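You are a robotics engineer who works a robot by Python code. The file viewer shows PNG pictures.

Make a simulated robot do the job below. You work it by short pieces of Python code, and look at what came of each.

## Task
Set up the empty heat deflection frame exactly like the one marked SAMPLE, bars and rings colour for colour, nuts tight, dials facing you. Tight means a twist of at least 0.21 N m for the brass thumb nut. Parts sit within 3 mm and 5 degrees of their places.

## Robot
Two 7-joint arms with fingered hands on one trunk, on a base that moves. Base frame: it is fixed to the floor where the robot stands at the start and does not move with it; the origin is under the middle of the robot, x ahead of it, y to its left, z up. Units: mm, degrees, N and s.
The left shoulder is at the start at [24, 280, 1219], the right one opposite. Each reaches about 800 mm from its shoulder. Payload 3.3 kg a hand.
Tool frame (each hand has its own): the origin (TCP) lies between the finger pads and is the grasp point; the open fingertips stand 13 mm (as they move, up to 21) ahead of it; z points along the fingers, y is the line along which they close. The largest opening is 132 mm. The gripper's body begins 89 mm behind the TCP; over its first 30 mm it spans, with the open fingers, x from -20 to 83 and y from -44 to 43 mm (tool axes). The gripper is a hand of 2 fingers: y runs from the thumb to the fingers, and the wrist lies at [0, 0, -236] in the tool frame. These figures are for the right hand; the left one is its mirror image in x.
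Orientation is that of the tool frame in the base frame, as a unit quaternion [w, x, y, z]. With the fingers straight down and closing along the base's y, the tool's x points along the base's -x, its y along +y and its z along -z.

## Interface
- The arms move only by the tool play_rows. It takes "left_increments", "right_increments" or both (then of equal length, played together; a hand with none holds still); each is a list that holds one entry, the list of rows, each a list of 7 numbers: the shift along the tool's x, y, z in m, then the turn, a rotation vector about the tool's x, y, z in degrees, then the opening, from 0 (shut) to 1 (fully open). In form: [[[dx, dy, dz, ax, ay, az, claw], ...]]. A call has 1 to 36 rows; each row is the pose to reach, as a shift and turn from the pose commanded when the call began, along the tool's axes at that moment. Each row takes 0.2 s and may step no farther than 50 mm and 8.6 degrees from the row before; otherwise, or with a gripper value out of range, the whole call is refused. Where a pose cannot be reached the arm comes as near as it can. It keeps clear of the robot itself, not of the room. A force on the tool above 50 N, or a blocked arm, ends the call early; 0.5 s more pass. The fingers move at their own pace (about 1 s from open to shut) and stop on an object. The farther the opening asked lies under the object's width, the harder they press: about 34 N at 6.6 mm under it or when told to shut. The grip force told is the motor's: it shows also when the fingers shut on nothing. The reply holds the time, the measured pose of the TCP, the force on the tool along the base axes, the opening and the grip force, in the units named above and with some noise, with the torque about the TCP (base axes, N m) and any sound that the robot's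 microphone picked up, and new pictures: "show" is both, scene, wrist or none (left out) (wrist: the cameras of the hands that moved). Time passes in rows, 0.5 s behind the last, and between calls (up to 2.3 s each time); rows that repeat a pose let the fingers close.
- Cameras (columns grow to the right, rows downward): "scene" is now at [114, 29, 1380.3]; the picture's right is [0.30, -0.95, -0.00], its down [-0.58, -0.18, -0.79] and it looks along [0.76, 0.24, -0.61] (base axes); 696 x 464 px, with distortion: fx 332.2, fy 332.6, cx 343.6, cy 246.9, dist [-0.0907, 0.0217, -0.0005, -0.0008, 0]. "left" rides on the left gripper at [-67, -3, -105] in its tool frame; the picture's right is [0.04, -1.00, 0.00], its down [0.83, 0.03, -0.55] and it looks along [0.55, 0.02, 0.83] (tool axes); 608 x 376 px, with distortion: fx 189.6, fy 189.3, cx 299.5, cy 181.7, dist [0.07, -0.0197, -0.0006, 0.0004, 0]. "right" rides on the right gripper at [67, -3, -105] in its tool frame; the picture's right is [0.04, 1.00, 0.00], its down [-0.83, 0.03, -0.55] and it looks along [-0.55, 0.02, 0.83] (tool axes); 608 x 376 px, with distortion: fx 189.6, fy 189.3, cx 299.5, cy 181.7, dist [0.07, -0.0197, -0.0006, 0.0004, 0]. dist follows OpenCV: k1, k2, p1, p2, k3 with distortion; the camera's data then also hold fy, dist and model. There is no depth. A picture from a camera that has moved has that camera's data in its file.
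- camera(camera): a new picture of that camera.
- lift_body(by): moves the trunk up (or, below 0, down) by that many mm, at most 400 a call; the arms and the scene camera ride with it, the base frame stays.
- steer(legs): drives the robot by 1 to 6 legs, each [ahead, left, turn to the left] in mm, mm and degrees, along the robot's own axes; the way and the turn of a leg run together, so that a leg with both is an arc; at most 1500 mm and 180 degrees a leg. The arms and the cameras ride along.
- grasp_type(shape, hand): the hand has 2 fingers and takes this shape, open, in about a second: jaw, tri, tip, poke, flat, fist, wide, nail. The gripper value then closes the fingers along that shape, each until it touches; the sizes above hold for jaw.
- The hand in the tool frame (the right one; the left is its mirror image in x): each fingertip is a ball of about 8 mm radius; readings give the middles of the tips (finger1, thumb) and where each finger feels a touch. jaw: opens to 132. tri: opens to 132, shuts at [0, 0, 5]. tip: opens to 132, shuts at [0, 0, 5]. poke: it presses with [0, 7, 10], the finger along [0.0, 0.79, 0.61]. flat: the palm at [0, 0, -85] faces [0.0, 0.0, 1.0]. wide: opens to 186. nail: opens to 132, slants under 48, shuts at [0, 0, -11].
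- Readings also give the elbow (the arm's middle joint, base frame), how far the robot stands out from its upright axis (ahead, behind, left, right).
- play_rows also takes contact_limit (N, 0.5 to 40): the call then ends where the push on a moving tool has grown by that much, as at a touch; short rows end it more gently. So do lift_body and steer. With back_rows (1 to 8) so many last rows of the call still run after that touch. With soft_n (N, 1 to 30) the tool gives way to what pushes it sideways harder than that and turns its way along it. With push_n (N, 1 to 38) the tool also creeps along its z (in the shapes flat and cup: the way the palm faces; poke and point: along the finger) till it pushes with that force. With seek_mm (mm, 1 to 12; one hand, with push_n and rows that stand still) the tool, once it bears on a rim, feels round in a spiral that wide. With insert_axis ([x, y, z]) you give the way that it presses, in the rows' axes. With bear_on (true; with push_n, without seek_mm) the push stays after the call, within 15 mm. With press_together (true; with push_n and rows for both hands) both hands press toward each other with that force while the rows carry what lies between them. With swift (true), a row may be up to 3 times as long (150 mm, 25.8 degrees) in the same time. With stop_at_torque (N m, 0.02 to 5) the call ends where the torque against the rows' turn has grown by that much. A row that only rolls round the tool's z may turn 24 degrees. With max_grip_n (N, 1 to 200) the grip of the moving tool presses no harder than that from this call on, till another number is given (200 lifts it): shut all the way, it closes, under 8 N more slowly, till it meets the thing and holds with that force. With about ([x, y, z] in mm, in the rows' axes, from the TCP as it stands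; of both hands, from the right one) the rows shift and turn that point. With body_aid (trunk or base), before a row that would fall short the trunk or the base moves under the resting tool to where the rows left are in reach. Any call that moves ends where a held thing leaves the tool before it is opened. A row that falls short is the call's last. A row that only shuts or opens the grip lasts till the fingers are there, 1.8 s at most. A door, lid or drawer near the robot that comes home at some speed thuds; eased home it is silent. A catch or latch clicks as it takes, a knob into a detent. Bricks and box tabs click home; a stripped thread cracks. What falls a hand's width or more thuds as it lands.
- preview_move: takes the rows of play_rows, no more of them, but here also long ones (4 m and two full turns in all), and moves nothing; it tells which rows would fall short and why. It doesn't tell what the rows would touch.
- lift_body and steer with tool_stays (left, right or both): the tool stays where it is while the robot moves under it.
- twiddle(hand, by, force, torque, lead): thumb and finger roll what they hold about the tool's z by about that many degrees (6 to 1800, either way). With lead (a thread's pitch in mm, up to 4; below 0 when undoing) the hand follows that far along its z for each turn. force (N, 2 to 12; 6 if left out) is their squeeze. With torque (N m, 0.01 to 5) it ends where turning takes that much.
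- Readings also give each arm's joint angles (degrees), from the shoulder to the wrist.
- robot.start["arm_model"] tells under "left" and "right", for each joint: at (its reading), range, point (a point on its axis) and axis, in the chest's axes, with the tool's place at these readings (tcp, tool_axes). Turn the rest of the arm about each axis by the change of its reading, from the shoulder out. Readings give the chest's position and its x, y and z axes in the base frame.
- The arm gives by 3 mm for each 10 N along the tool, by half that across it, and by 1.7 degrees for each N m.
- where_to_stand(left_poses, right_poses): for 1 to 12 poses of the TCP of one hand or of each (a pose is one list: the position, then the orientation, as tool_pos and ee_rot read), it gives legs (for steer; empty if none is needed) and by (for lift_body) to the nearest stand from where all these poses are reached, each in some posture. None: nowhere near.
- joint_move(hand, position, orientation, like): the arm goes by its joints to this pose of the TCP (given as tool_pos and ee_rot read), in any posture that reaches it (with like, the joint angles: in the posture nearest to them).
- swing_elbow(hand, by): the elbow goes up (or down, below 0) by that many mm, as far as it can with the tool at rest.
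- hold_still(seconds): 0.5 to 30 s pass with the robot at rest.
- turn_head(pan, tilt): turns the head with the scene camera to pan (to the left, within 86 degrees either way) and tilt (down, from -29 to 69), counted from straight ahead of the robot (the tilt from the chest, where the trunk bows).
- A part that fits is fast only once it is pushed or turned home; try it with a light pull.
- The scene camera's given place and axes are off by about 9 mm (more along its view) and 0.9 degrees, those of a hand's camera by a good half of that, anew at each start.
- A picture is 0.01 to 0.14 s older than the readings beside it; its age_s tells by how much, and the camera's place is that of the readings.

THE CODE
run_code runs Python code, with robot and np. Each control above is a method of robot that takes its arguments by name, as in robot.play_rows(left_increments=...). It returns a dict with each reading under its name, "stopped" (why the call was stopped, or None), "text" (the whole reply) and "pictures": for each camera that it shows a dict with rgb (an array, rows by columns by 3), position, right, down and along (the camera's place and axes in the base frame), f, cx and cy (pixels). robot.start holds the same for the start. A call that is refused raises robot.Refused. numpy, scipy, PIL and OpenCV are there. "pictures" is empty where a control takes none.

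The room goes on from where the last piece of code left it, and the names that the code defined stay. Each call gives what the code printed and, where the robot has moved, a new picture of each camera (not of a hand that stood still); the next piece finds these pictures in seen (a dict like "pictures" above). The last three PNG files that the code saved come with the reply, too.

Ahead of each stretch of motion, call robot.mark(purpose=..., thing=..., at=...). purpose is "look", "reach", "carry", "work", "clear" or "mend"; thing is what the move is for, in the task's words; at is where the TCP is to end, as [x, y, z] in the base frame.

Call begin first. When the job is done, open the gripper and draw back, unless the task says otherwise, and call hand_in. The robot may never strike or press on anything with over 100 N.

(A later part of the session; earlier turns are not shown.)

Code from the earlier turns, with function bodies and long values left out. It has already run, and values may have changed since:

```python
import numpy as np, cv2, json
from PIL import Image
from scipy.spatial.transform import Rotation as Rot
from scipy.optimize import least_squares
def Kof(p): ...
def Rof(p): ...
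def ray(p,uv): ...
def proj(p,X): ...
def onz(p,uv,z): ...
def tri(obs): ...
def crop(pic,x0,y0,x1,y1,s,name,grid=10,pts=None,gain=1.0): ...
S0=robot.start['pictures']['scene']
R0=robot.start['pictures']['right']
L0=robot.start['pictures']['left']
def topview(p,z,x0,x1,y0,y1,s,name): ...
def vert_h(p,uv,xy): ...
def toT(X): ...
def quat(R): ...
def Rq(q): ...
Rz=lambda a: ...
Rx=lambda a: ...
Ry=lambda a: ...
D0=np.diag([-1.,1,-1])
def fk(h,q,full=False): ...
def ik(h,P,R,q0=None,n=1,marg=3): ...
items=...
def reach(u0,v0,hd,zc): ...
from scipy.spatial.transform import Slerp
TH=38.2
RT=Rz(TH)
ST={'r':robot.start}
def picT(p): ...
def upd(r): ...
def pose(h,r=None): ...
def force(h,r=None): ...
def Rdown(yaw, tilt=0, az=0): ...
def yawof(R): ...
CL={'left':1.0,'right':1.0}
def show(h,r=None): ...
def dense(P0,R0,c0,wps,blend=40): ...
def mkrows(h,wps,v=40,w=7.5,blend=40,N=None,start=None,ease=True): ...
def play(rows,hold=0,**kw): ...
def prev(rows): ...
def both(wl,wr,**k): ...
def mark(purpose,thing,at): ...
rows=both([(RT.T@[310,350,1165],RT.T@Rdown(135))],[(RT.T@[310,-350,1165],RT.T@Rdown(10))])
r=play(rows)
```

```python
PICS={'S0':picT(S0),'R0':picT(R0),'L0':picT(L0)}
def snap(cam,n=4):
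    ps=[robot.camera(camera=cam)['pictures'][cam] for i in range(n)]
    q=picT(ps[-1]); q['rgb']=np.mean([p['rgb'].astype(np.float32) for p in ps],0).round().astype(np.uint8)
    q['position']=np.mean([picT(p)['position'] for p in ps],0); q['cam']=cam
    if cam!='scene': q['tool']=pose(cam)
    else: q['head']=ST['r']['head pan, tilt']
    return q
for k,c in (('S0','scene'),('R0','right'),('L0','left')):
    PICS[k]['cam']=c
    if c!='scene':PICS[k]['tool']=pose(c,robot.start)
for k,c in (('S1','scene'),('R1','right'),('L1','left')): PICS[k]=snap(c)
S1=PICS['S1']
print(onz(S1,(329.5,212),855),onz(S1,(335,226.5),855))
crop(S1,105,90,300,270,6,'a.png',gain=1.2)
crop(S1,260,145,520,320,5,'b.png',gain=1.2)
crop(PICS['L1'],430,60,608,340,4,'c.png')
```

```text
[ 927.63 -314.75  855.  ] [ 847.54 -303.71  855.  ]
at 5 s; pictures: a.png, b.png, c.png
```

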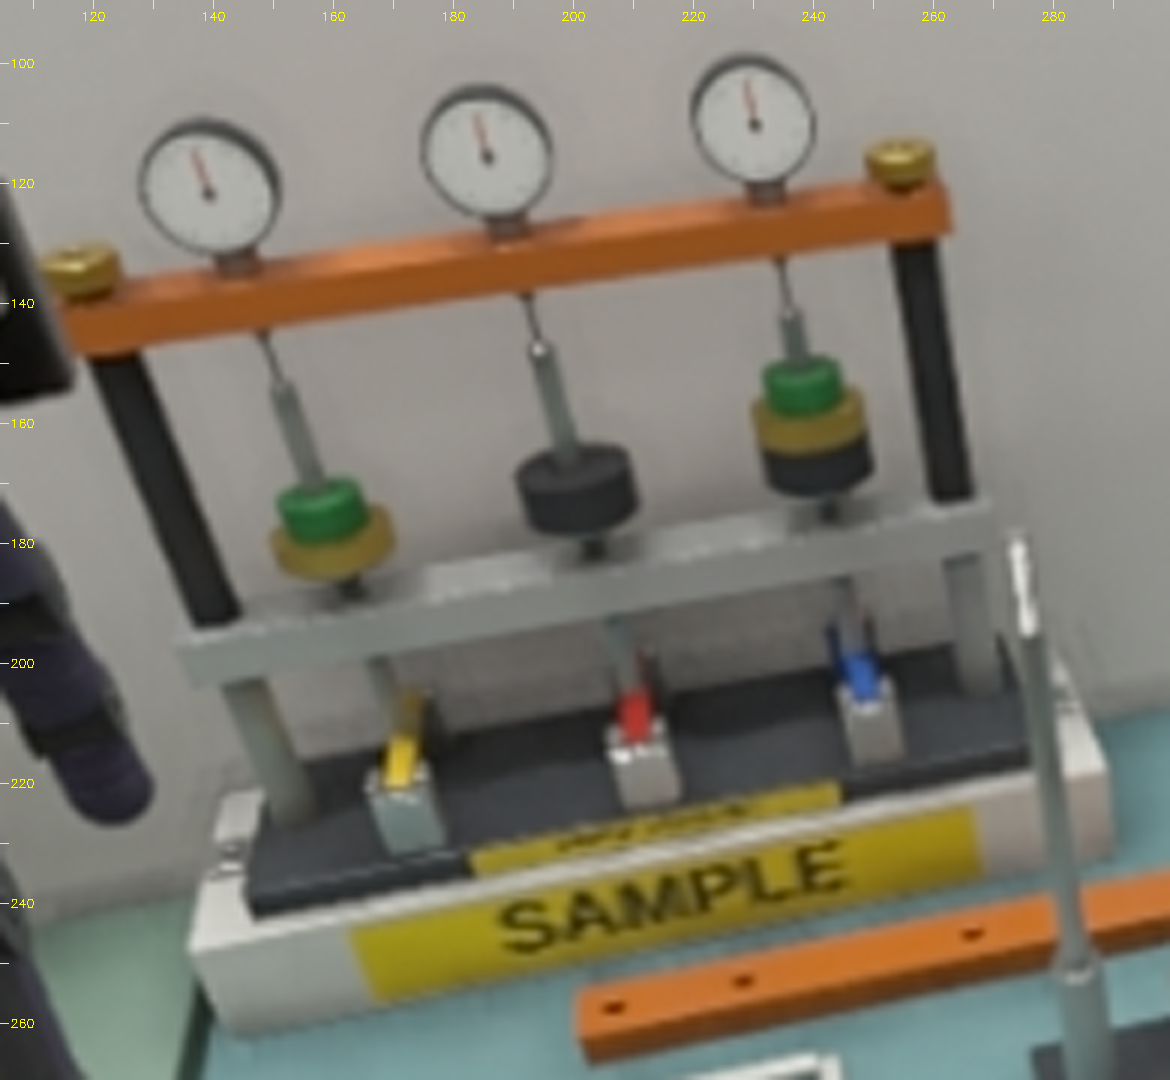

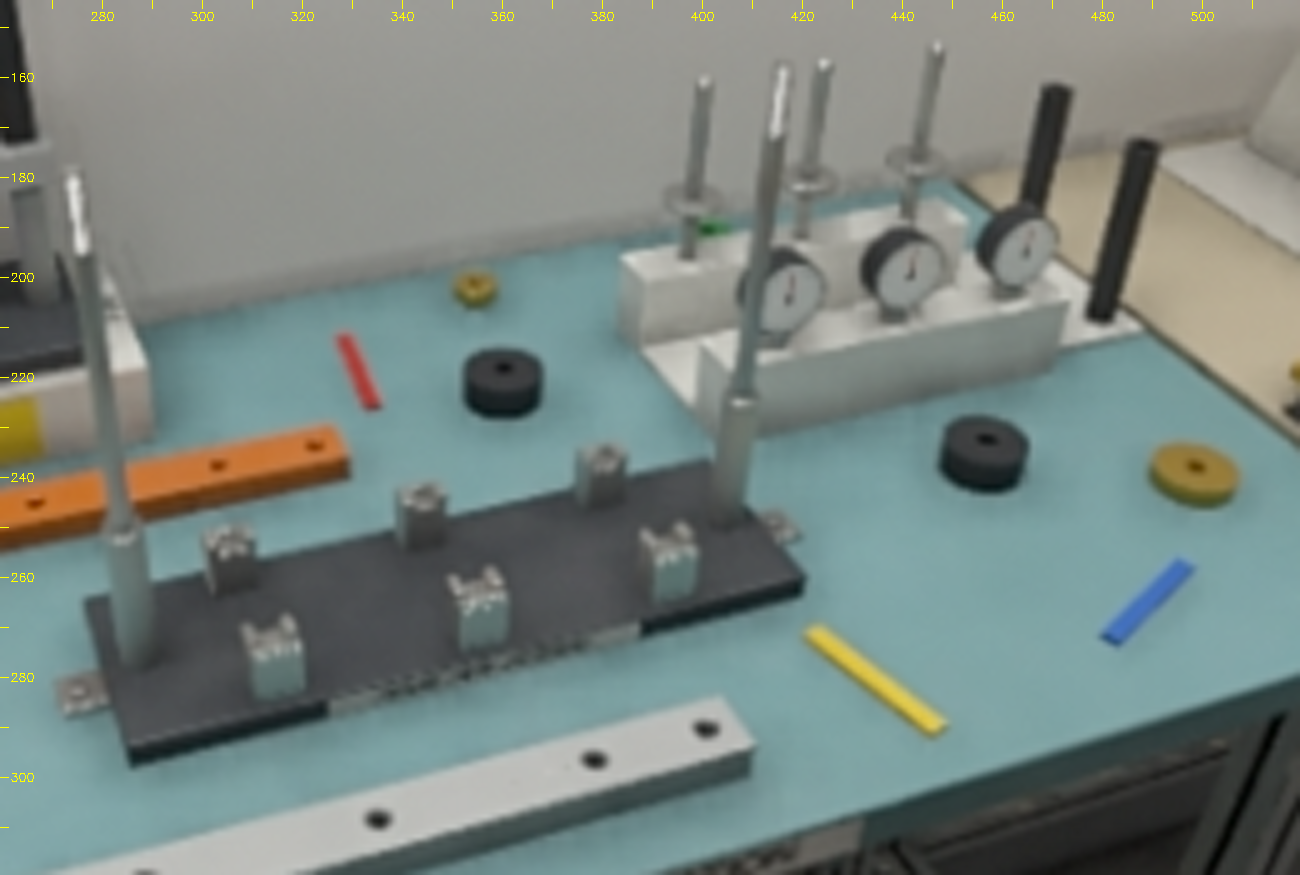

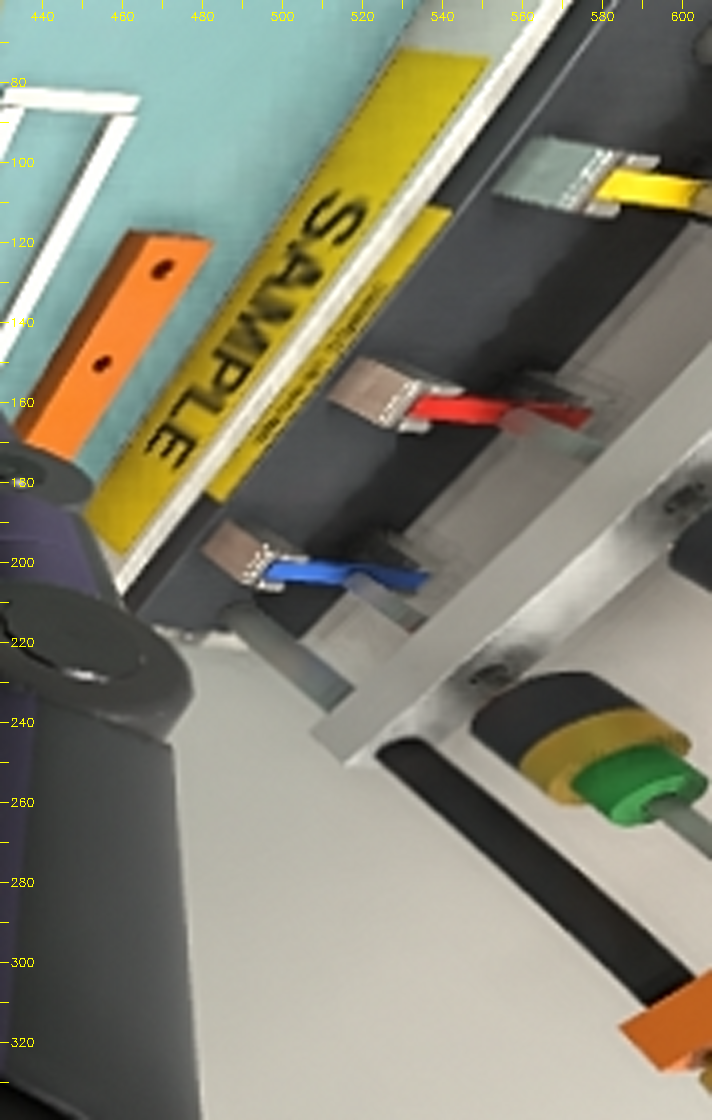

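```python
def robT():
    x,y,a=ST['r']['robot x, y, heading'];p=RT.T@[x,y,0];return p[0],p[1],a-TH
def leg_to(u,v,hd):
    u0,v0,h0=robT();d=(Rz(-h0)@[u-u0,v-v0,0])[:2];t=np.radians(hd-h0)
    if abs(t)>1e-4:
        M=np.array([[np.sin(t),-(1-np.cos(t))],[1-np.cos(t),np.sin(t)]])/t;d=np.linalg.solve(M,d)
    return [float(d[0]),float(d[1]),float(hd-h0)]
lg=leg_to(290,-270,5);print(lg)
mark('reach','test bars',[630,-592,1165])
r=upd(robot.steer(legs=[lg]));print(r['stopped'],robT());show('left');show('right')
r=upd(robot.turn_head(pan=-8,tilt=52));print(r['head pan, tilt'])
```

```text
[366.66351741324814, -179.2393910905339, 43.0]
None (np.float64(294.116993353385), np.float64(-270.64013785978767), 4.599999999999994)
left P [ 569.56  103.81 1166.1 ] yaw 139.39 zaxis [-0.15 -0.18] F [-0.55  0.43  0.  ] T [-0.03 -0.    0.  ] open 131.7 grip 0.0 q [164, 40, -135, 111, -85, 50, 6] stop None
right P [ 627.87 -592.95 1165.8 ] yaw 14.52 zaxis [0.21 0.43] F [-0.11 -0.3  -0.6 ] T [-0.01 -0.01  0.  ] open 132.1 grip 0.1 q [165, 40, -136, 111, -83, 50, 42] stop None
[-8.1, 51.9]
at 10 s; pictures: scene, right, left
```

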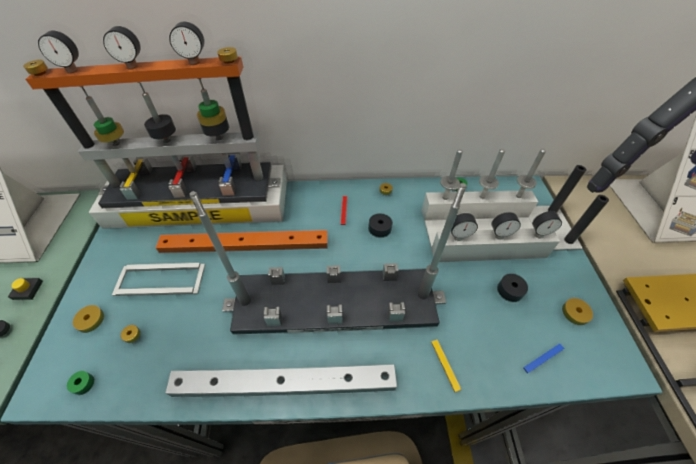

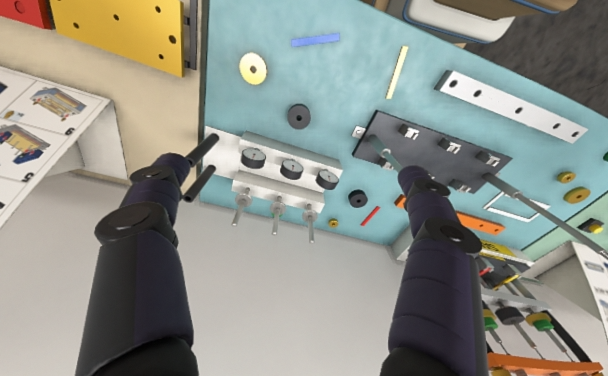

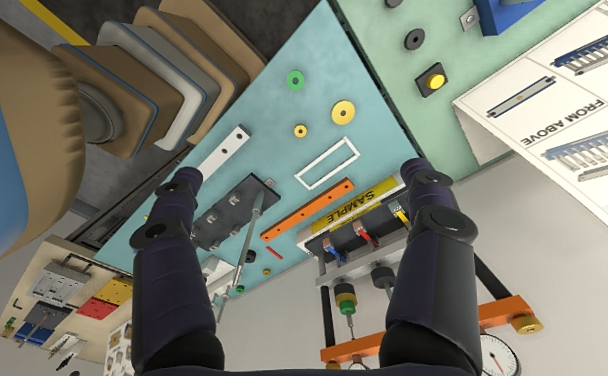

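```python
for k,c in (('S2','scene'),('R2','right'),('L2','left')): PICS[k]=snap(c,6)
S2=PICS['S2'];print(S2['position'],S2['along'],ST['r']['chest position'],ST['r']['chest axes'])
crop(S2,205,175,480,405,5,'a.png',gain=1.2)
crop(S2,410,135,630,340,6,'b.png',gain=1.2)
crop(S2,15,15,295,260,5,'c.png',gain=1.2)
```

```text
[ 395.43 -274.01 1356.7 ] [ 0.61 -0.04 -0.79] [403.0, -26.8, 1218.3] [[0.7324, 0.6805, -0.0224], [-0.6807, 0.7325, 0.0], [0.0164, 0.0152, 0.9997]]
at 10 s; pictures: a.png, b.png, c.png
```

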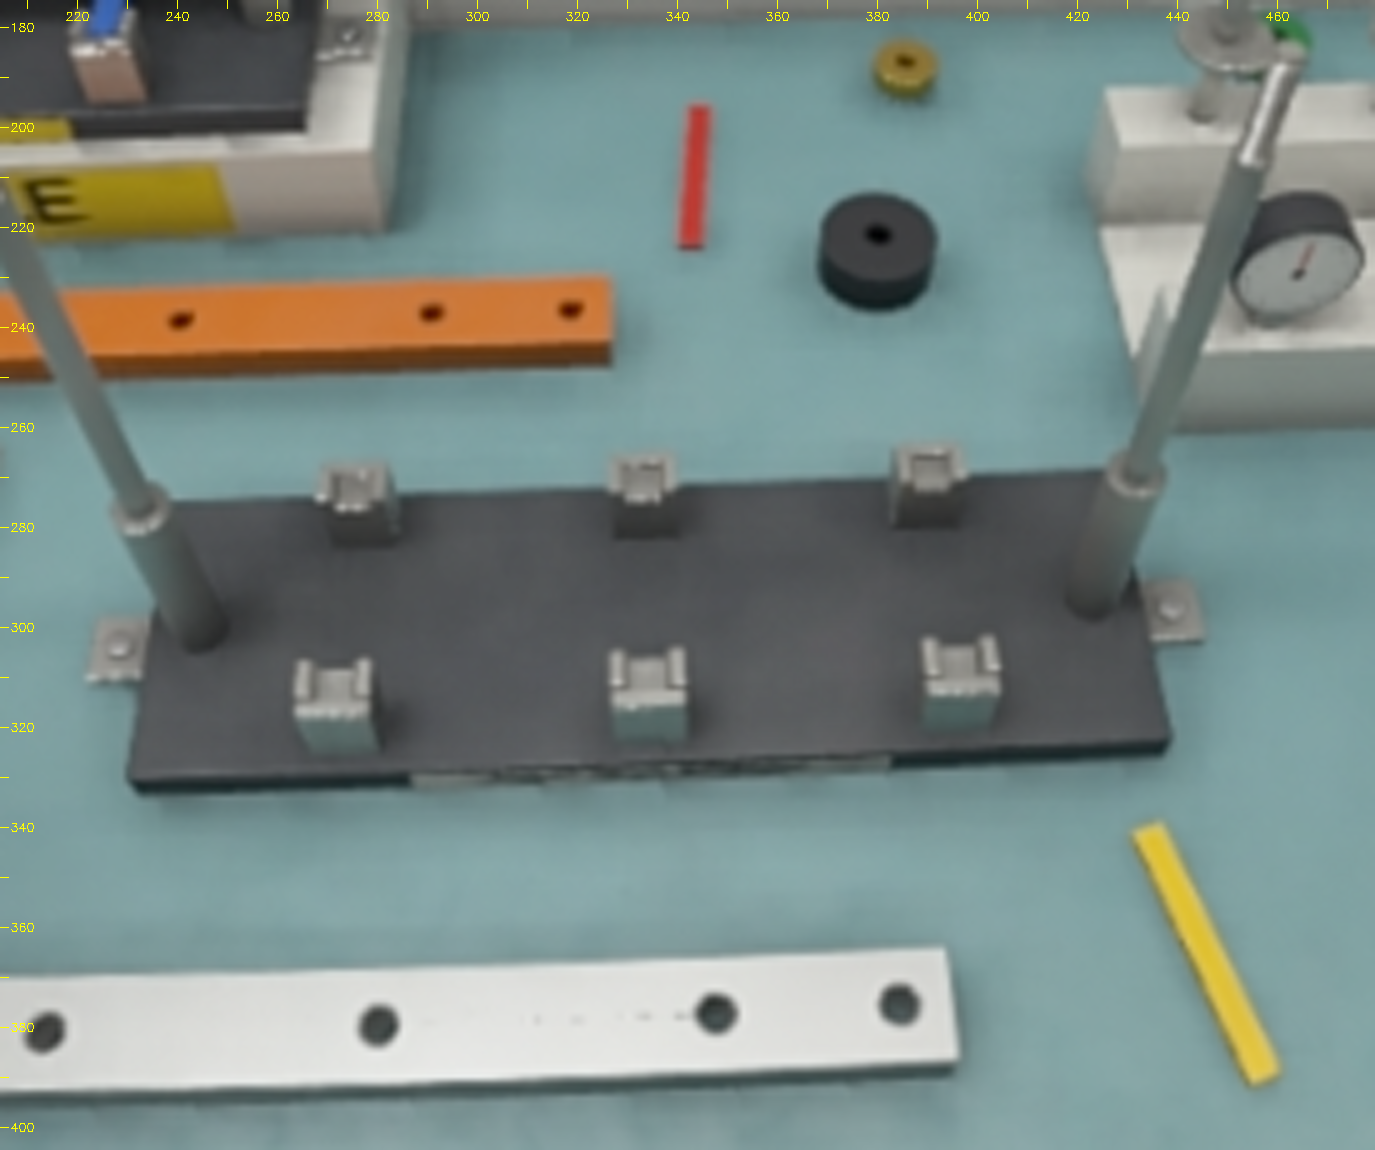

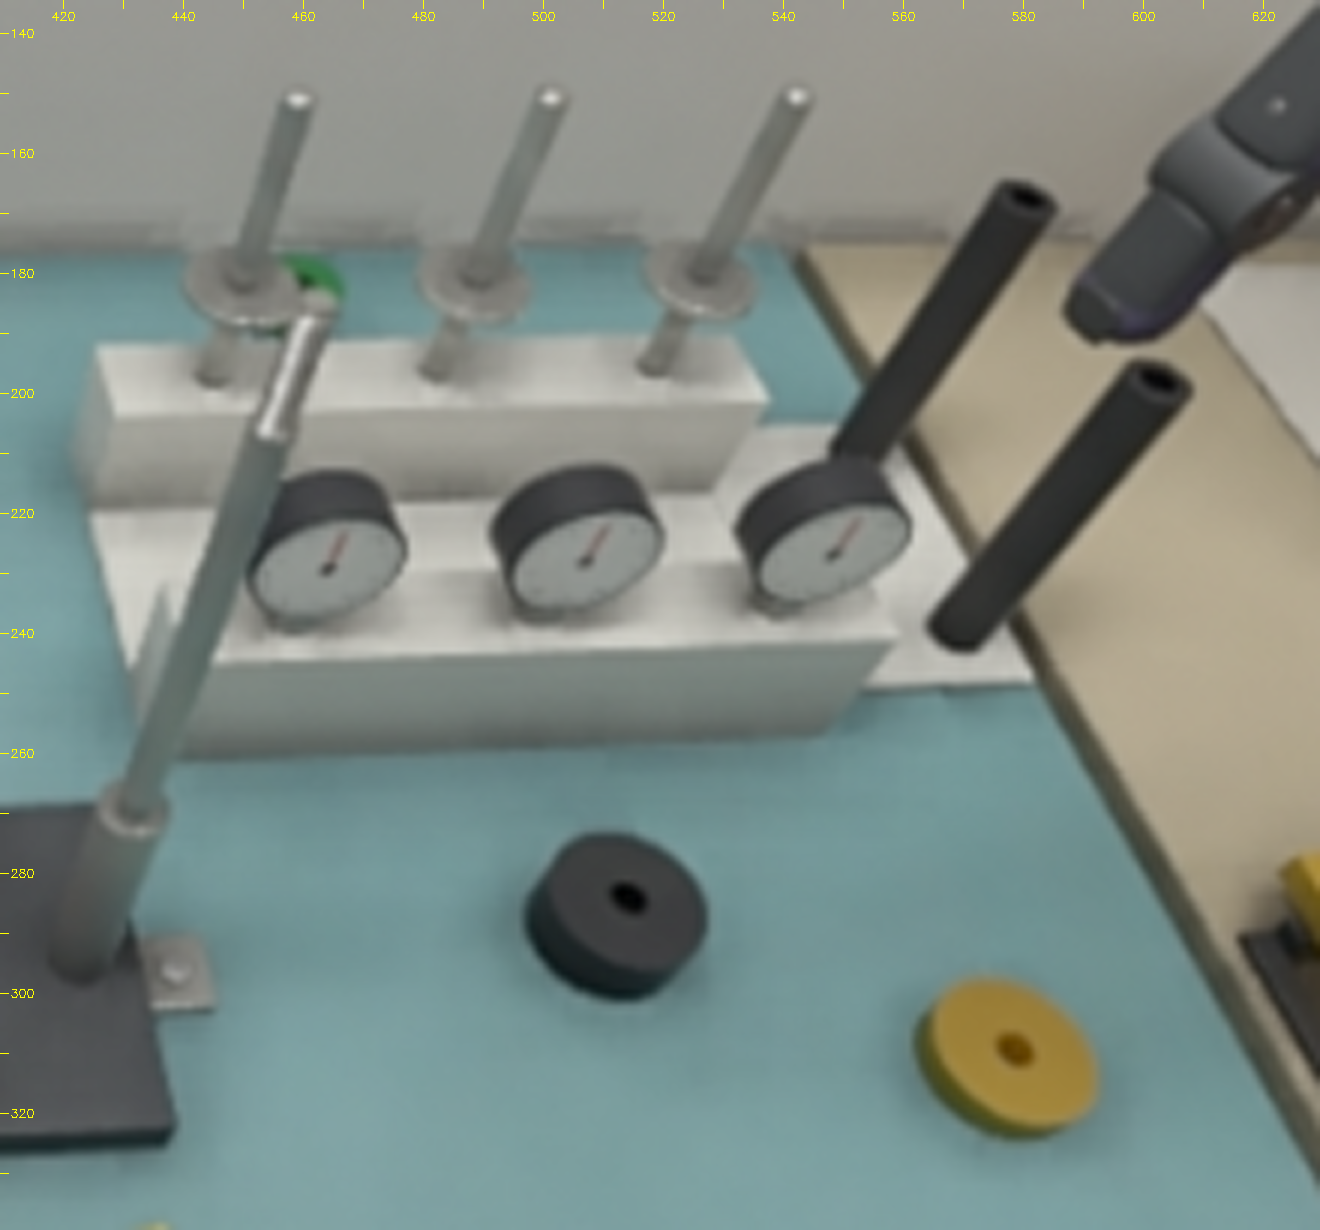

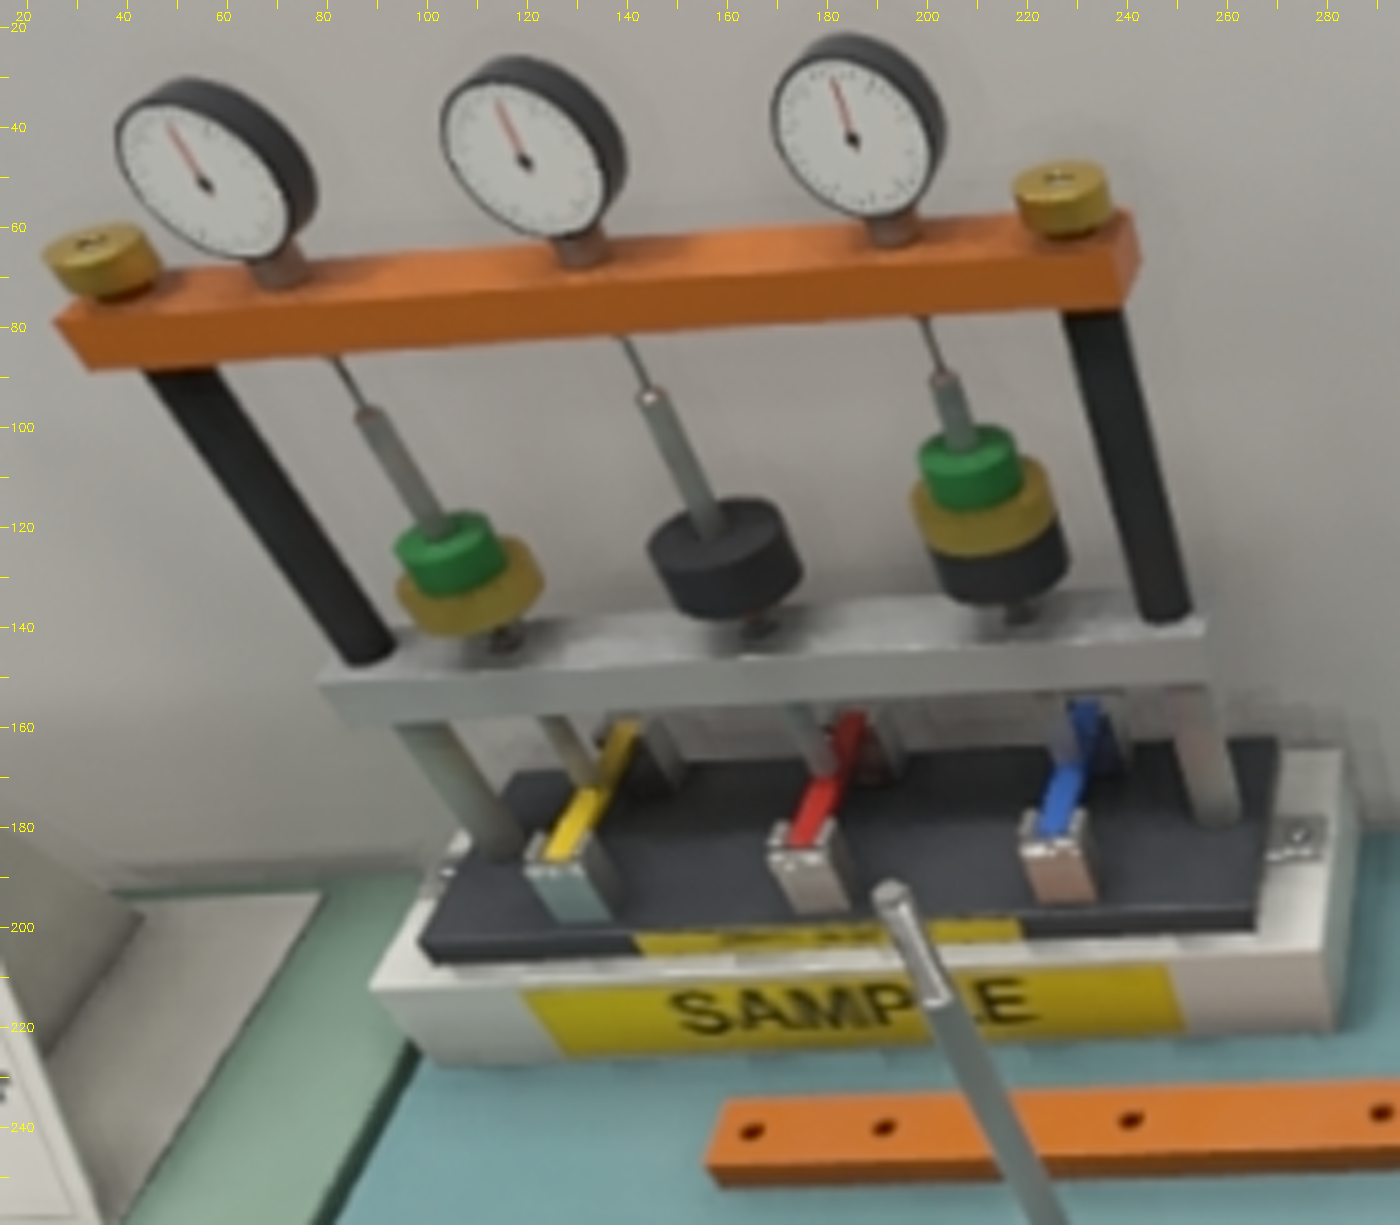

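```python
from scipy import ndimage as ndi
CAL={c:np.zeros(6) for c in('scene','left','right')}
DP={}
def cal(p,C=None,dp=None):
    c=(C or CAL)[p['cam']];R=Rof(p);q=dict(p);R2=R@Rot.from_rotvec(np.radians(c[3:])).as_matrix();pos=p['position']+R@c[:3]
    if dp is None: dp=DP.get(p.get('name'))
    if dp is not None: R2=Rot.from_rotvec(np.radians(dp[3:])).as_matrix()@R2;pos=pos+dp[:3]
    q['position']=pos;q['right'],q['down'],q['along']=R2.T;return q
def C(k):
    PICS[k]['name']=k;return cal(PICS[k])
def blob(p,uv,rp,search=3.5,chan=None):
    g=p['rgb'].astype(np.float32);g=g.mean(2) if chan is None else g@np.array(chan,np.float32)
    W=int(rp*3+search+4);x,y=int(round(uv[0])),int(round(uv[1]))
    if x-3<0 or y-3<0 or x+3>=g.shape[1] or y+3>=g.shape[0]:return None
    s=4;pt=cv2.getRectSubPix(g,(2*W+1,2*W+1),(x,y));pt=cv2.resize(pt,None,fx=s,fy=s,interpolation=cv2.INTER_CUBIC)
    yy,xx=np.mgrid[:pt.shape[0],:pt.shape[1]];xx=(xx+.5)/s-.5-W+x;yy=(yy+.5)/s-.5-W+y
    sg=max(0.8,rp*0.7)*s;L=ndi.gaussian_laplace(pt,sg)*sg*sg
    L[np.hypot(xx-uv[0],yy-uv[1])>search]=-1e9;i=np.unravel_index(L.argmax(),L.shape);c=np.array([xx[i],yy[i]]);resp=L[i]
    if np.hypot(*(c-uv))>search-.3:return None
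    for _ in range(2):
        d=np.hypot(xx-c[0],yy-c[1]);bg=np.median(pt[(d>rp*1.3+.8)&(d<rp*1.3+1.8)]);mn=np.percentile(pt[d<max(rp*.8,.8)],50)
        if bg-mn<4:return None
        w=np.clip(((bg-pt)/(bg-mn)-.3)/.4,0,1)*(d<rp*1.5+1);lab,_=ndi.label(w>0)
        if lab[i]==0:return None
        w*=lab==lab[i];c=np.array([(w*xx).sum(),(w*yy).sum()])/w.sum()
    return c
FE={};RAD={}
for n,uv,z,rad in [('G1',(178,382),868,5.5),('G2',(213.5,381),868,5.5),('G3',(280,379.5),868,5.5),('G4',(347.5,377),868,5.5),('G5',(384.3,375.5),868,5.5),
  ('O1',(164.7,241),868,4),('O2',(191,240),868,4),('O3',(240.5,238.5),868,4),('O4',(290.6,237),868,4),('O5',(318.5,236.5),868,4),
  ('y1',(88,317),862,4),('g1',(79,381),864,4),('n1',(130,332),866,3.5),('n2',(385.5,187),866,3.5),('b2',(380,221.5),872,4),('b1',(514,284),872,4),('y2',(578.5,309.3),862,4),
  ('D1',(464,229.3),935,2),('D2',(507,228),935,2),('D3',(548.5,226.7),935,2),('sl1',(602.3,198),966,5),('sl2',(580.3,167.5),966,5)]:
    FE[n]=onz(C('S2'),uv,z);RAD[n]=rad
OBS={}
VIS={'S2':list(FE),'S1':[n for n in FE if n[:2]!='sl'],'R0':['G1','G2','G4','G5','O1','O2','O3','n1','y2','b1'],'L0':['G1','G2','y1','g1','n1'],
 'L1':['G1','G2','G3','G4','G5','O1','O2','y1','g1','n1'],'R2':['G1','G2','G3','G4','G5','O1','O2','y1','n1','b1','b2','y2','n2','sl1'],'L2':['G1','G2','O1','O2','O3','O4','O5','y1','g1','n1']}
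def detect(k,names,search=4):
    p=C(k)
    for n in names:
        uv=proj(p,FE[n]);rp=RAD[n]*p['f']/((FE[n]-p['position'])@p['along']);c=blob(p,uv,rp*.9,search)
        if c is not None:OBS[(k,n)]=c
        else: OBS.pop((k,n),None)
def sheet(keys,name,W=9,s=6,cols=12):
    t=[]
    for k,n in keys:
        uv=OBS[(k,n)];im=cv2.getRectSubPix(PICS[k]['rgb'],(2*W+1,2*W+1),(float(uv[0]),float(uv[1])));im=(255*(im/255.)**.75).astype(np.uint8);im=cv2.resize(im,None,fx=s,fy=s,interpolation=cv2.INTER_CUBIC)
        c=im.shape[0]//2;cv2.drawMarker(im,(c,c),(255,0,255),0,6,1);cv2.putText(im,k+' '+n,(2,12),0,.45,(255,255,0),1);t.append(im)
    while len(t)%cols:t.append(t[0]*0)
    Image.fromarray(np.vstack([np.hstack(t[i:i+cols]) for i in range(0,len(t),cols)])).save(name)
for k,ns in VIS.items():detect(k,ns,5 if k!='S2' else 3)
sheet(list(OBS),'a.png')
print([(k,n) for k in VIS for n in VIS[k] if (k,n) not in OBS])
```

```text
[('S1', 'b2'), ('R0', 'G1'), ('R0', 'G2'), ('R0', 'O1'), ('R0', 'O2'), ('L0', 'y1'), ('L0', 'n1'), ('L1', 'y1'), ('R2', 'G1'), ('R2', 'G2'), ('R2', 'G3'), ('R2', 'G4'), ('R2', 'G5'), ('R2', 'y1'), ('R2', 'n1'), ('R2', 'y2'), ('R2', 'sl1')]
at 10 s; pictures: a.png
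```

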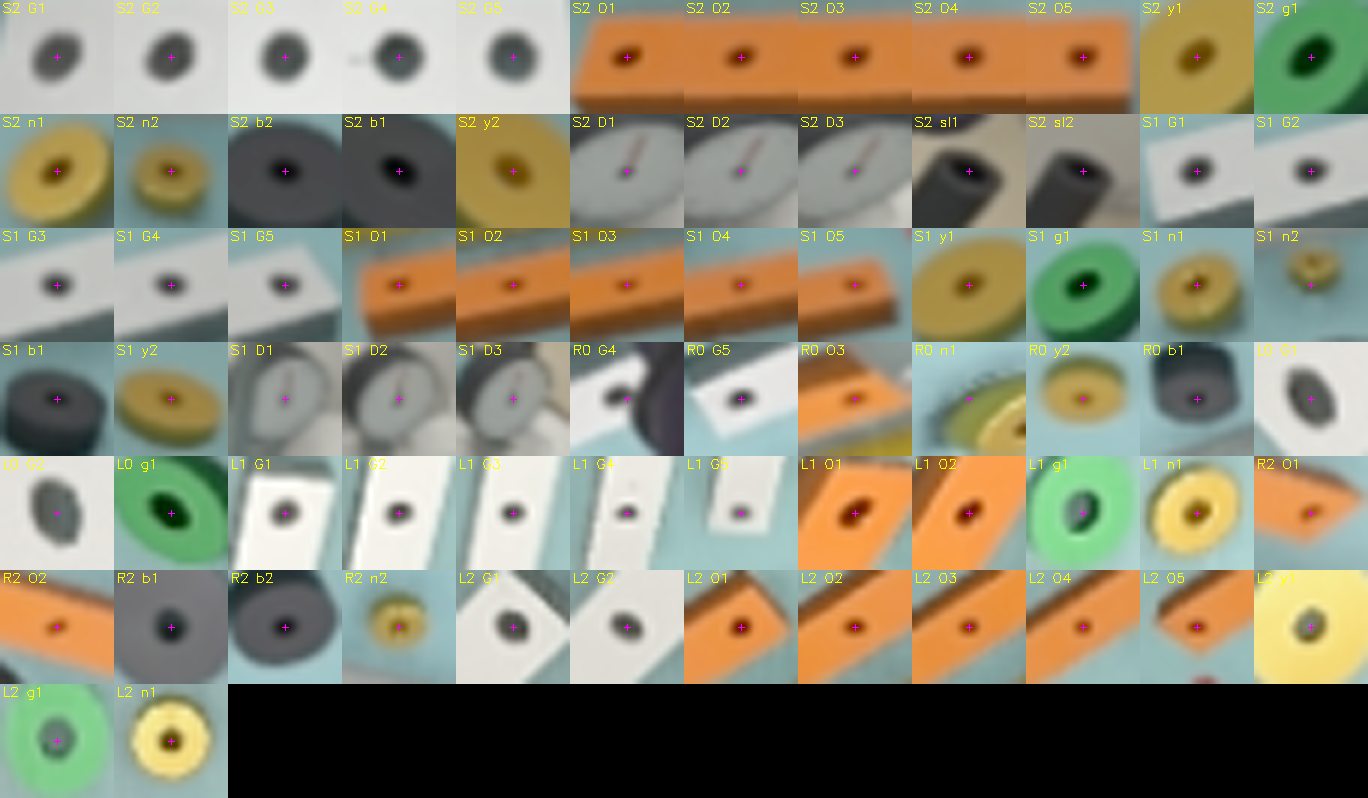

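```python
for kk in [('S1','n2'),('R0','n1'),('R0','G4'),('L1','g1')]:OBS.pop(kk,None)
from scipy.sparse import lil_matrix
SIG={};EXTRA=[]   # EXTRA: functions of (features, cameras) giving further residuals
FIX={}            # features whose place is known
def ba(verbose=True,sp=0.3,sa=0.06):
    cnt={}
    for k,n in OBS:cnt[n]=cnt.get(n,0)+1
    names=[n for n in FE if cnt.get(n,0)>=2 and n not in FIX];ks=sorted({k for k,n in OBS});cams=['scene','left','right']
    for k in ks:PICS[k]['name']=k
    grp={k:[n for kk,n in OBS if kk==k and (n in names or n in FIX)] for k in ks}
    ob={k:np.array([OBS[(k,n)] for n in grp[k]]) for k in ks};sg={k:np.array([SIG.get((k,n),.25) for n in grp[k]]) for k in ks}
    x0=np.r_[np.concatenate([CAL[c] for c in cams]),np.concatenate([DP.get(k,np.zeros(6)) for k in ks]),np.concatenate([FE[n] for n in names])]
    def un(x):
        Cc={c:x[6*i:6*i+6] for i,c in enumerate(cams)};D={k:x[18+6*i:24+6*i] for i,k in enumerate(ks)};o=18+6*len(ks);F=dict(FE);F.update({n:x[o+3*i:o+3*i+3] for i,n in enumerate(names)});F.update(FIX);return Cc,D,F
    def res(x):
        Cc,D,F=un(x);o=[]
        for k in ks:
            if grp[k]:o.append(((proj(cal(PICS[k],Cc,D[k]),np.array([F[n] for n in grp[k]]))-ob[k])/sg[k][:,None]).ravel())
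        for c in cams:o.append(Cc[c]/(np.array([5,5,8,.6,.6,.6])*(1 if c=='scene' else .6)))
        for k in ks:o.append(D[k]/np.array([sp]*3+[sa]*3))
        for e in EXTRA:o.append(np.atleast_1d(e(F,Cc)))
        return np.concatenate(o)
    s=least_squares(res,x0,loss='soft_l1',f_scale=2,max_nfev=30)
    Cc,D,F=un(s.x);CAL.update(Cc);DP.update(D);FE.update(F)
    cov=np.linalg.pinv(s.jac.T@s.jac);sd=np.sqrt(np.diag(cov));o=18+6*len(ks);SD={n:sd[o+3*i:o+3*i+3] for i,n in enumerate(names)}
    for i,c in enumerate(cams):print(c,CAL[c],'sd',sd[6*i:6*i+6])
    e={(k,n):proj(C(k),FE[n])-OBS[(k,n)] for k in ks for n in grp[k]}
    print('rms',np.sqrt(np.mean([v@v for v in e.values()])).round(2),'bad',{k:v.round(1).tolist() for k,v in e.items() if np.linalg.norm(v)>.9})
    if verbose:
        for n in (names if verbose is True else verbose):print(n,FE[n],SD.get(n),cnt.get(n))
EXTRA=[lambda F,Cc:np.array([F[a+str(i)][2]-F[a+'3'][2] for a in'GO' for i in(1,2,4,5)])/.2]
ba(False)
VIS['L1']+=['D1'];VIS['R2']+=['D1','D2','D3'];VIS['R0']+=['D1','D2','D3']
VIS['L1'].remove('D1')
for k,ns in VIS.items():detect(k,[n for n in ns if (k,n) not in OBS and (k,n) not in[('S1','n2'),('R0','G4'),('L1','g1')]],3)
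ba(True)
sheet([k for k in OBS if k[0][0]!='S'],'a.png')
```

```text
scene [-1.19 -4.36 -0.12 -0.19 -0.07  0.27] sd [1.37 2.25 2.23 0.14 0.14 0.13]
left [ 0.37 -0.12 -1.39 -0.47  0.19  0.08] sd [1.01 1.58 2.23 0.14 0.13 0.15]
right [ 1.04 -0.36  2.86 -0.01  0.16 -0.66] sd [1.79 2.08 2.47 0.22 0.15 0.15]
rms 0.09 bad {}
scene [-1.   -6.23  0.06 -0.32 -0.14  0.2 ] sd [1.19 1.89 2.07 0.11 0.12 0.11]
left [ 0.04 -0.48 -1.41 -0.5   0.26 -0.04] sd [0.85 1.45 2.1  0.12 0.11 0.12]
right [ 1.49 -0.08  3.71 -0.04  0.21 -0.71] sd [1.39 1.69 2.14 0.1  0.11 0.12]
rms 0.1 bad {}
G1 [541.98 -42.74 880.74] [0.44 0.43 2.04] 7
G2 [540.85 -94.85 880.71] [0.48 0.46 2.04] 7
G3 [ 539.05 -190.31  880.7 ] [0.64 0.63 2.04] 4
G4 [ 536.96 -285.63  880.68] [0.78 0.79 2.05] 4
G5 [ 535.93 -337.79  880.7 ] [0.87 0.88 2.05] 5
O1 [808.68  46.77 876.41] [0.91 0.85 2.16] 6
O2 [807.27  -5.34 876.42] [0.9  0.83 2.16] 6
O3 [ 804.73 -100.61  876.42] [1.01 0.85 2.16] 4
O4 [ 802.15 -196.09  876.43] [1.11 0.94 2.16] 3
O5 [ 800.63 -248.51  876.42] [1.17 1.   2.16] 3
y1 [655.73 146.15 871.98] [0.69 0.67 2.15] 5
g1 [547.85 114.7  875.25] [0.52 0.54 2.12] 4
n1 [623.06  58.32 876.01] [0.56 0.54 2.08] 7
n2 [ 931.25 -394.13  874.61] [1.85 1.39 2.54] 2
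b2 [ 826.82 -368.46  881.25] [1.39 1.17 2.35] 3
b1 [ 670.05 -580.66  881.54] [1.45 1.44 2.33] 4
y2 [ 618.12 -681.39  872.6 ] [1.59 1.66 2.38] 4
D1 [ 745.19 -494.33  944.38] [1.38 1.29 2.31] 4
D2 [ 743.77 -569.78  944.49] [1.53 1.44 2.36] 4
D3 [ 742.42 -645.42  944.07] [1.69 1.61 2.43] 4
at 10 s; pictures: a.png
```

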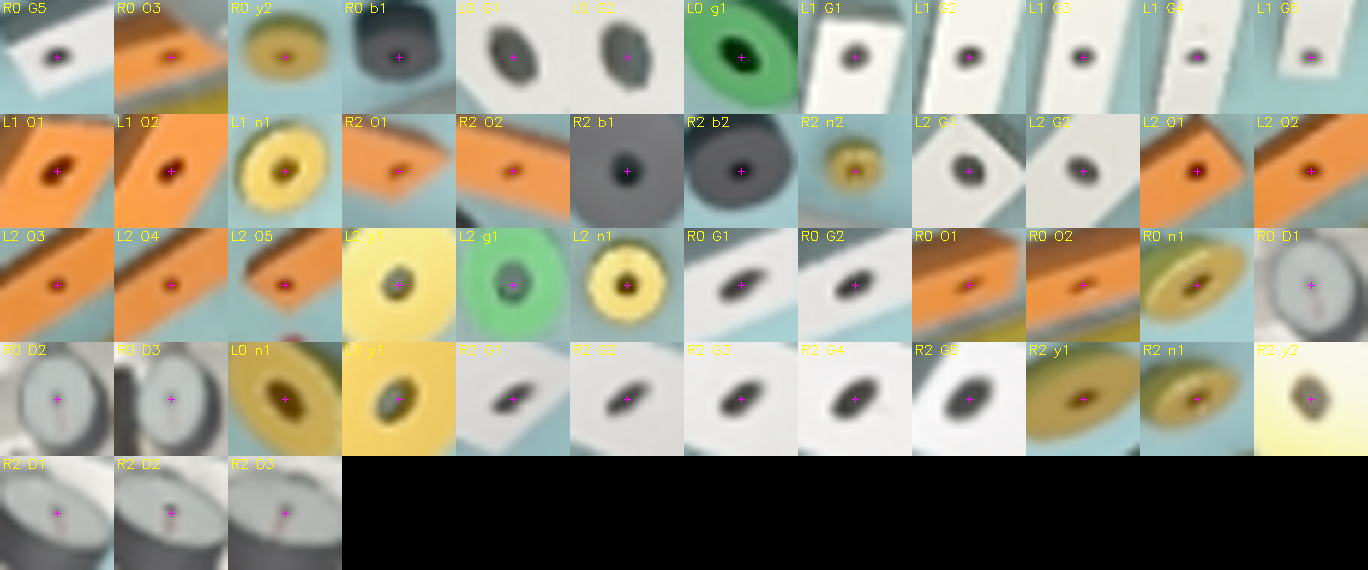

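```python
def seg(a,b,n=12,m=.12):
    a=np.array(a,float);b=np.array(b,float);t=np.linspace(m,1-m,n)[:,None];return a+(b-a)*t,np.tile((b-a)/np.linalg.norm(b-a),(n,1))
def cyl(p,a,b,r,n=12,sides=(1,-1),m=.05):
    a=np.array(a,float);b=np.array(b,float);ax=(b-a)/np.linalg.norm(b-a);w=p['position']-a;w-=ax*(w@ax);d=np.linalg.norm(w);w/=d;s=np.cross(ax,w);c=r/d
    return [seg(a+r*(c*w+k*np.sqrt(1-c*c)*s),b+r*(c*w+k*np.sqrt(1-c*c)*s),n,m) for k in sides]
def circ(c,r,a0=0,a1=360,n=24,R=np.eye(3)):
    t=np.radians(np.linspace(a0,a1,n,endpoint=(a1-a0)<360));return np.array(c,float)+r*np.c_[np.cos(t),np.sin(t),0*t]@R.T,np.c_[-np.sin(t),np.cos(t),0*t]@R.T
def cat(L):return np.vstack([l[0] for l in L]),np.vstack([l[1] for l in L])
def efit(model,x0,keys,rng=(2.5,1.5,1.0),prior=None,thr=3,name=None,s=6,quiet=False,pad=10):
    # model(x,key,cam) -> list of (points,tangents)
    x=np.array(x0,float);cams={k:(C(k) if isinstance(k,str) and k in PICS else None) for k in keys};ims={k:cams[k]['rgb'].astype(np.float32) for k in keys}
    for rg in rng:
        T={}
        for k in keys:
            p=cams[k];X,t=cat(model(x,k,p));uv=proj(p,X);d=proj(p,X+.2*t)-uv;d/=np.linalg.norm(d,axis=1)[:,None];nn=np.c_[-d[:,1],d[:,0]]
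            o=np.arange(-rg-1,rg+1.01,.125);pr=0
            for tt in(-.5,0,.5):
                g=(uv[:,None]+o[None,:,None]*nn[:,None]+tt*d[:,None]).astype(np.float32)
                pr=pr+np.stack([ndi.map_coordinates(ims[k][...,c],[g[...,1],g[...,0]],order=3,mode='nearest') for c in range(3)],-1)/3
            gr=np.linalg.norm(ndi.gaussian_filter1d(pr,3,axis=1,order=1)*8,axis=2)/1.7;ok=np.abs(o)<=rg;gr2=np.where(ok,gr,0);i=gr2.argmax(1);a=np.arange(len(i))
            good=(gr2[a,i]>thr)&(np.abs(o[i])<rg-.1)&(uv[:,0]>2)&(uv[:,1]>2)&(uv[:,0]<ims[k].shape[1]-3)&(uv[:,1]<ims[k].shape[0]-3)
            T[k]=(uv+o[i][:,None]*nn,nn,good)
        def res(y):
            o=[(((proj(cams[k],cat(model(y,k,cams[k]))[0])-T[k][0])*T[k][1]).sum(1)*T[k][2])/.25 for k in keys]
            if prior is not None:o.append((y-np.array(x0))/np.array(prior))
            return np.concatenate(o)
        so=least_squares(res,x,loss='cauchy',f_scale=1.2,diff_step=None,x_scale=1.0);x=so.x
    n=sum(T[k][2].sum() for k in keys);nt=sum(len(T[k][2]) for k in keys);rr=res(x)[:nt];sd=np.sqrt(np.diag(np.linalg.pinv(so.jac.T@so.jac)))
    if not quiet:print('fit',x,'sd',sd,'n',n,'/',nt,'med px',(np.median(np.abs(rr[rr!=0]))*.25).round(2))
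    if name:overlay(lambda k,p:cat(model(x,k,p))[0],keys,name,s,pad)
    return x
def overlay(fn,keys,name,s=6,pad=10,gain=.8):
    t=[]
    for k in keys:
        p=C(k);uv=proj(p,fn(k,p));H,W=p['rgb'].shape[:2];x0,y0=np.clip(uv.min(0).astype(int)-pad,0,[W-5,H-5]);x1,y1=np.clip(uv.max(0).astype(int)+pad,[x0+5,y0+5],[W,H])
        ss=min(s,1400/(x1-x0),1000/(y1-y0))
        im=cv2.resize((255*(p['rgb'][y0:y1,x0:x1]/255.)**gain).astype(np.uint8),None,fx=ss,fy=ss,interpolation=cv2.INTER_CUBIC)
        for u,v in uv:cv2.circle(im,(int((u-x0+.5)*ss),int((v-y0+.5)*ss)),1,(255,0,255),-1)
        cv2.putText(im,f'{k} {x0},{y0} x{ss:.2f}',(2,12),0,.45,(255,255,0),1);t.append(im)
    rowsI=[[]];w=0
    for im in t:
        if w+im.shape[1]>1600 and rowsI[-1]:rowsI.append([]);w=0
        rowsI[-1].append(im);w+=im.shape[1]
    R=[np.hstack([np.pad(i,((0,max(j.shape[0] for j in r)-i.shape[0]),(0,2),(0,0))) for i in r]) for r in rowsI];Wm=max(r.shape[1] for r in R)
    Image.fromarray(np.vstack([np.pad(r,((0,2),(0,Wm-r.shape[1]),(0,0))) for r in R])).save(name)
print('tipL',tri([(C('S2'),(192.5,194)),(C('S1'),(274,179))]),'tipR',tri([(C('S2'),(462.3,185.5)),(C('S1'),(416.3,158))]))
print('thrL',tri([(C('S2'),(201.5,213)),(C('S1'),(276,195))]),'thrR',tri([(C('S2'),(455,206)),(C('S1'),(414.3,172))]))
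print('shL',tri([(C('S2'),(232.5,275.5)),(C('S1'),(284.3,250.5))]),'shR',tri([(C('S2'),(431.7,269.3)),(C('S1'),(407.7,224))]))
print('corners',tri([(C('S2'),(230,330.3)),(C('S1'),(285.3,294.5))]),tri([(C('S2'),(438.5,322.5)),(C('S1'),(420.3,259.5))]))
```

```text
tipL (array([ 670.88, -124.48, 1116.36]), [[-0.1, -0.1], [0.0, 0.1]]) tipR (array([ 668.98, -421.5 , 1112.44]), [[0.2, 0.1], [-0.1, -0.0]])
thrL (array([ 672.53, -123.69, 1083.58]), [[0.5, 0.6], [-0.3, -0.4]]) thrR (array([ 668.19, -420.77, 1081.13]), [[-0.0, -0.0], [0.0, 0.0]])
shL (array([ 672.4 , -124.36,  950.35]), [[0.4, 0.4], [-0.3, -0.2]]) shR (array([ 666.44, -419.78,  949.2 ]), [[0.0, 0.0], [-0.0, -0.0]])
corners (array([ 620.98, -105.95,  873.28]), [[0.1, 0.1], [-0.1, -0.1]]) (array([ 613.18, -434.03,  876.94]), [[-0.3, -0.2], [0.2, 0.0]])
at 10 s; pictures: none, as the robot has not moved
```

```python
def postm(x,k,p):
    L=[]
    for i,(u,v) in enumerate((x[0:2],x[2:4])):
        if k=='R2' and i==1:continue
        L+=cyl(p,(u,v,962),(u,v,1078),x[4],20)+cyl(p,(u,v,885),(u,v,940),x[5],8)
    return L
xp=efit(postm,[672.4,-124.4,666.6,-420,5,8],['S1','S2','L2','R2'],name='a.png',s=4)
def barm(x,k,p,zt=864.5):
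    R=Rz(x[2]);c=np.array([x[0],x[1],zt]);l,w=x[3]/2,x[4]/2;Q=[c+R@[a*l,b*w,0] for a,b in((1,1),(-1,1),(-1,-1),(1,-1))];L=[]
    for i in range(4):
        a,b=Q[i],Q[(i+1)%4];nrm=np.cross(b-a,[0,0,1]);dz=np.array([0,0,-4.]) if nrm@(p['position']-a)>0 else 0
        L.append(seg(a+dz,b+dz,14 if i%2==0 else 4,.1 if i%2==0 else .3))
    return L
def bar0(a,b):
    a=onz(C('S2'),a,863);b=onz(C('S2'),b,863);d=a-b;return [(a[0]+b[0])/2,(a[1]+b[1])/2,np.degrees(np.arctan2(d[1],d[0])),80,10]
BAR={}
BAR['y']=efit(barm,bar0((434,340),(457.5,390)),['S1','S2','R2'],name='b.png')
BAR['b']=efit(barm,bar0((561.5,346.5),(526.5,370.5)),['S1','S2','R2'])
BAR['r']=efit(barm,bar0((344.5,195.5),(342.5,224)),['S1','S2','R2'])
def rect(k,z,uc,vc,hu,hv,s,yaw=0,gain=.8,grid=10):
    p=C(k) if isinstance(k,str) else k
    a=hu-(np.arange(int(2*hu*s))+.5)/s;b=hv-(np.arange(int(2*hv*s))+.5)/s;A,B=np.meshgrid(a,b,indexing='ij')
    X=np.c_[A.ravel(),B.ravel(),0*A.ravel()]@Rz(yaw).T+[uc,vc,z];uv=proj(p,X).reshape(A.shape+(2,)).astype(np.float32)
    im=cv2.remap(p['rgb'],uv[...,0],uv[...,1],cv2.INTER_CUBIC);im=(255*(im/255.)**gain).astype(np.uint8)
    if grid:
        for g in np.arange(-(hu//grid)*grid,hu+.1,grid):
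            for h in np.arange(-(hv//grid)*grid,hv+.1,grid):cv2.circle(im,(int((hv-h)*s),int((hu-g)*s)),2 if (g==0 or h==0) else 1,(255,0,255) if (g==0 or h==0) else (255,255,0),-1)
    return im
FC=np.array([(xp[0]+xp[2])/2,(xp[1]+xp[3])/2,0]);FY=-np.degrees(np.arctan2(xp[0]-xp[2],xp[1]-xp[3]));print(FC,FY,np.hypot(xp[0]-xp[2],xp[1]-xp[3]))
Image.fromarray(np.vstack([rect(k,905,FC[0],FC[1],60,125,5,FY) for k in('S2','R2')])).save('c.png')
```

```text
fit [ 671.77 -124.21  665.55 -419.39    4.78    8.78] sd [0.06 0.06 0.56 0.33 0.04 0.07] n 317 / 392 med px 0.13
fit [ 550.87 -435.04   13.54   80.31    8.5 ] sd [0.2  0.1  0.24 0.4  0.17] n 77 / 108 med px 0.14
fit [ 547.17 -592.    -66.95   80.07   10.03] sd [0.09 0.14 0.22 0.3  0.15] n 99 / 108 med px 0.12
fit [ 880.69 -300.33   -6.64   79.29    8.8 ] sd [0.21 0.09 0.24 0.41 0.17] n 108 / 108 med px 0.12
[ 668.66 -271.8     0.  ] -1.2064562215071248 295.2479257289319
at 10 s; pictures: a.png, b.png, c.png
```

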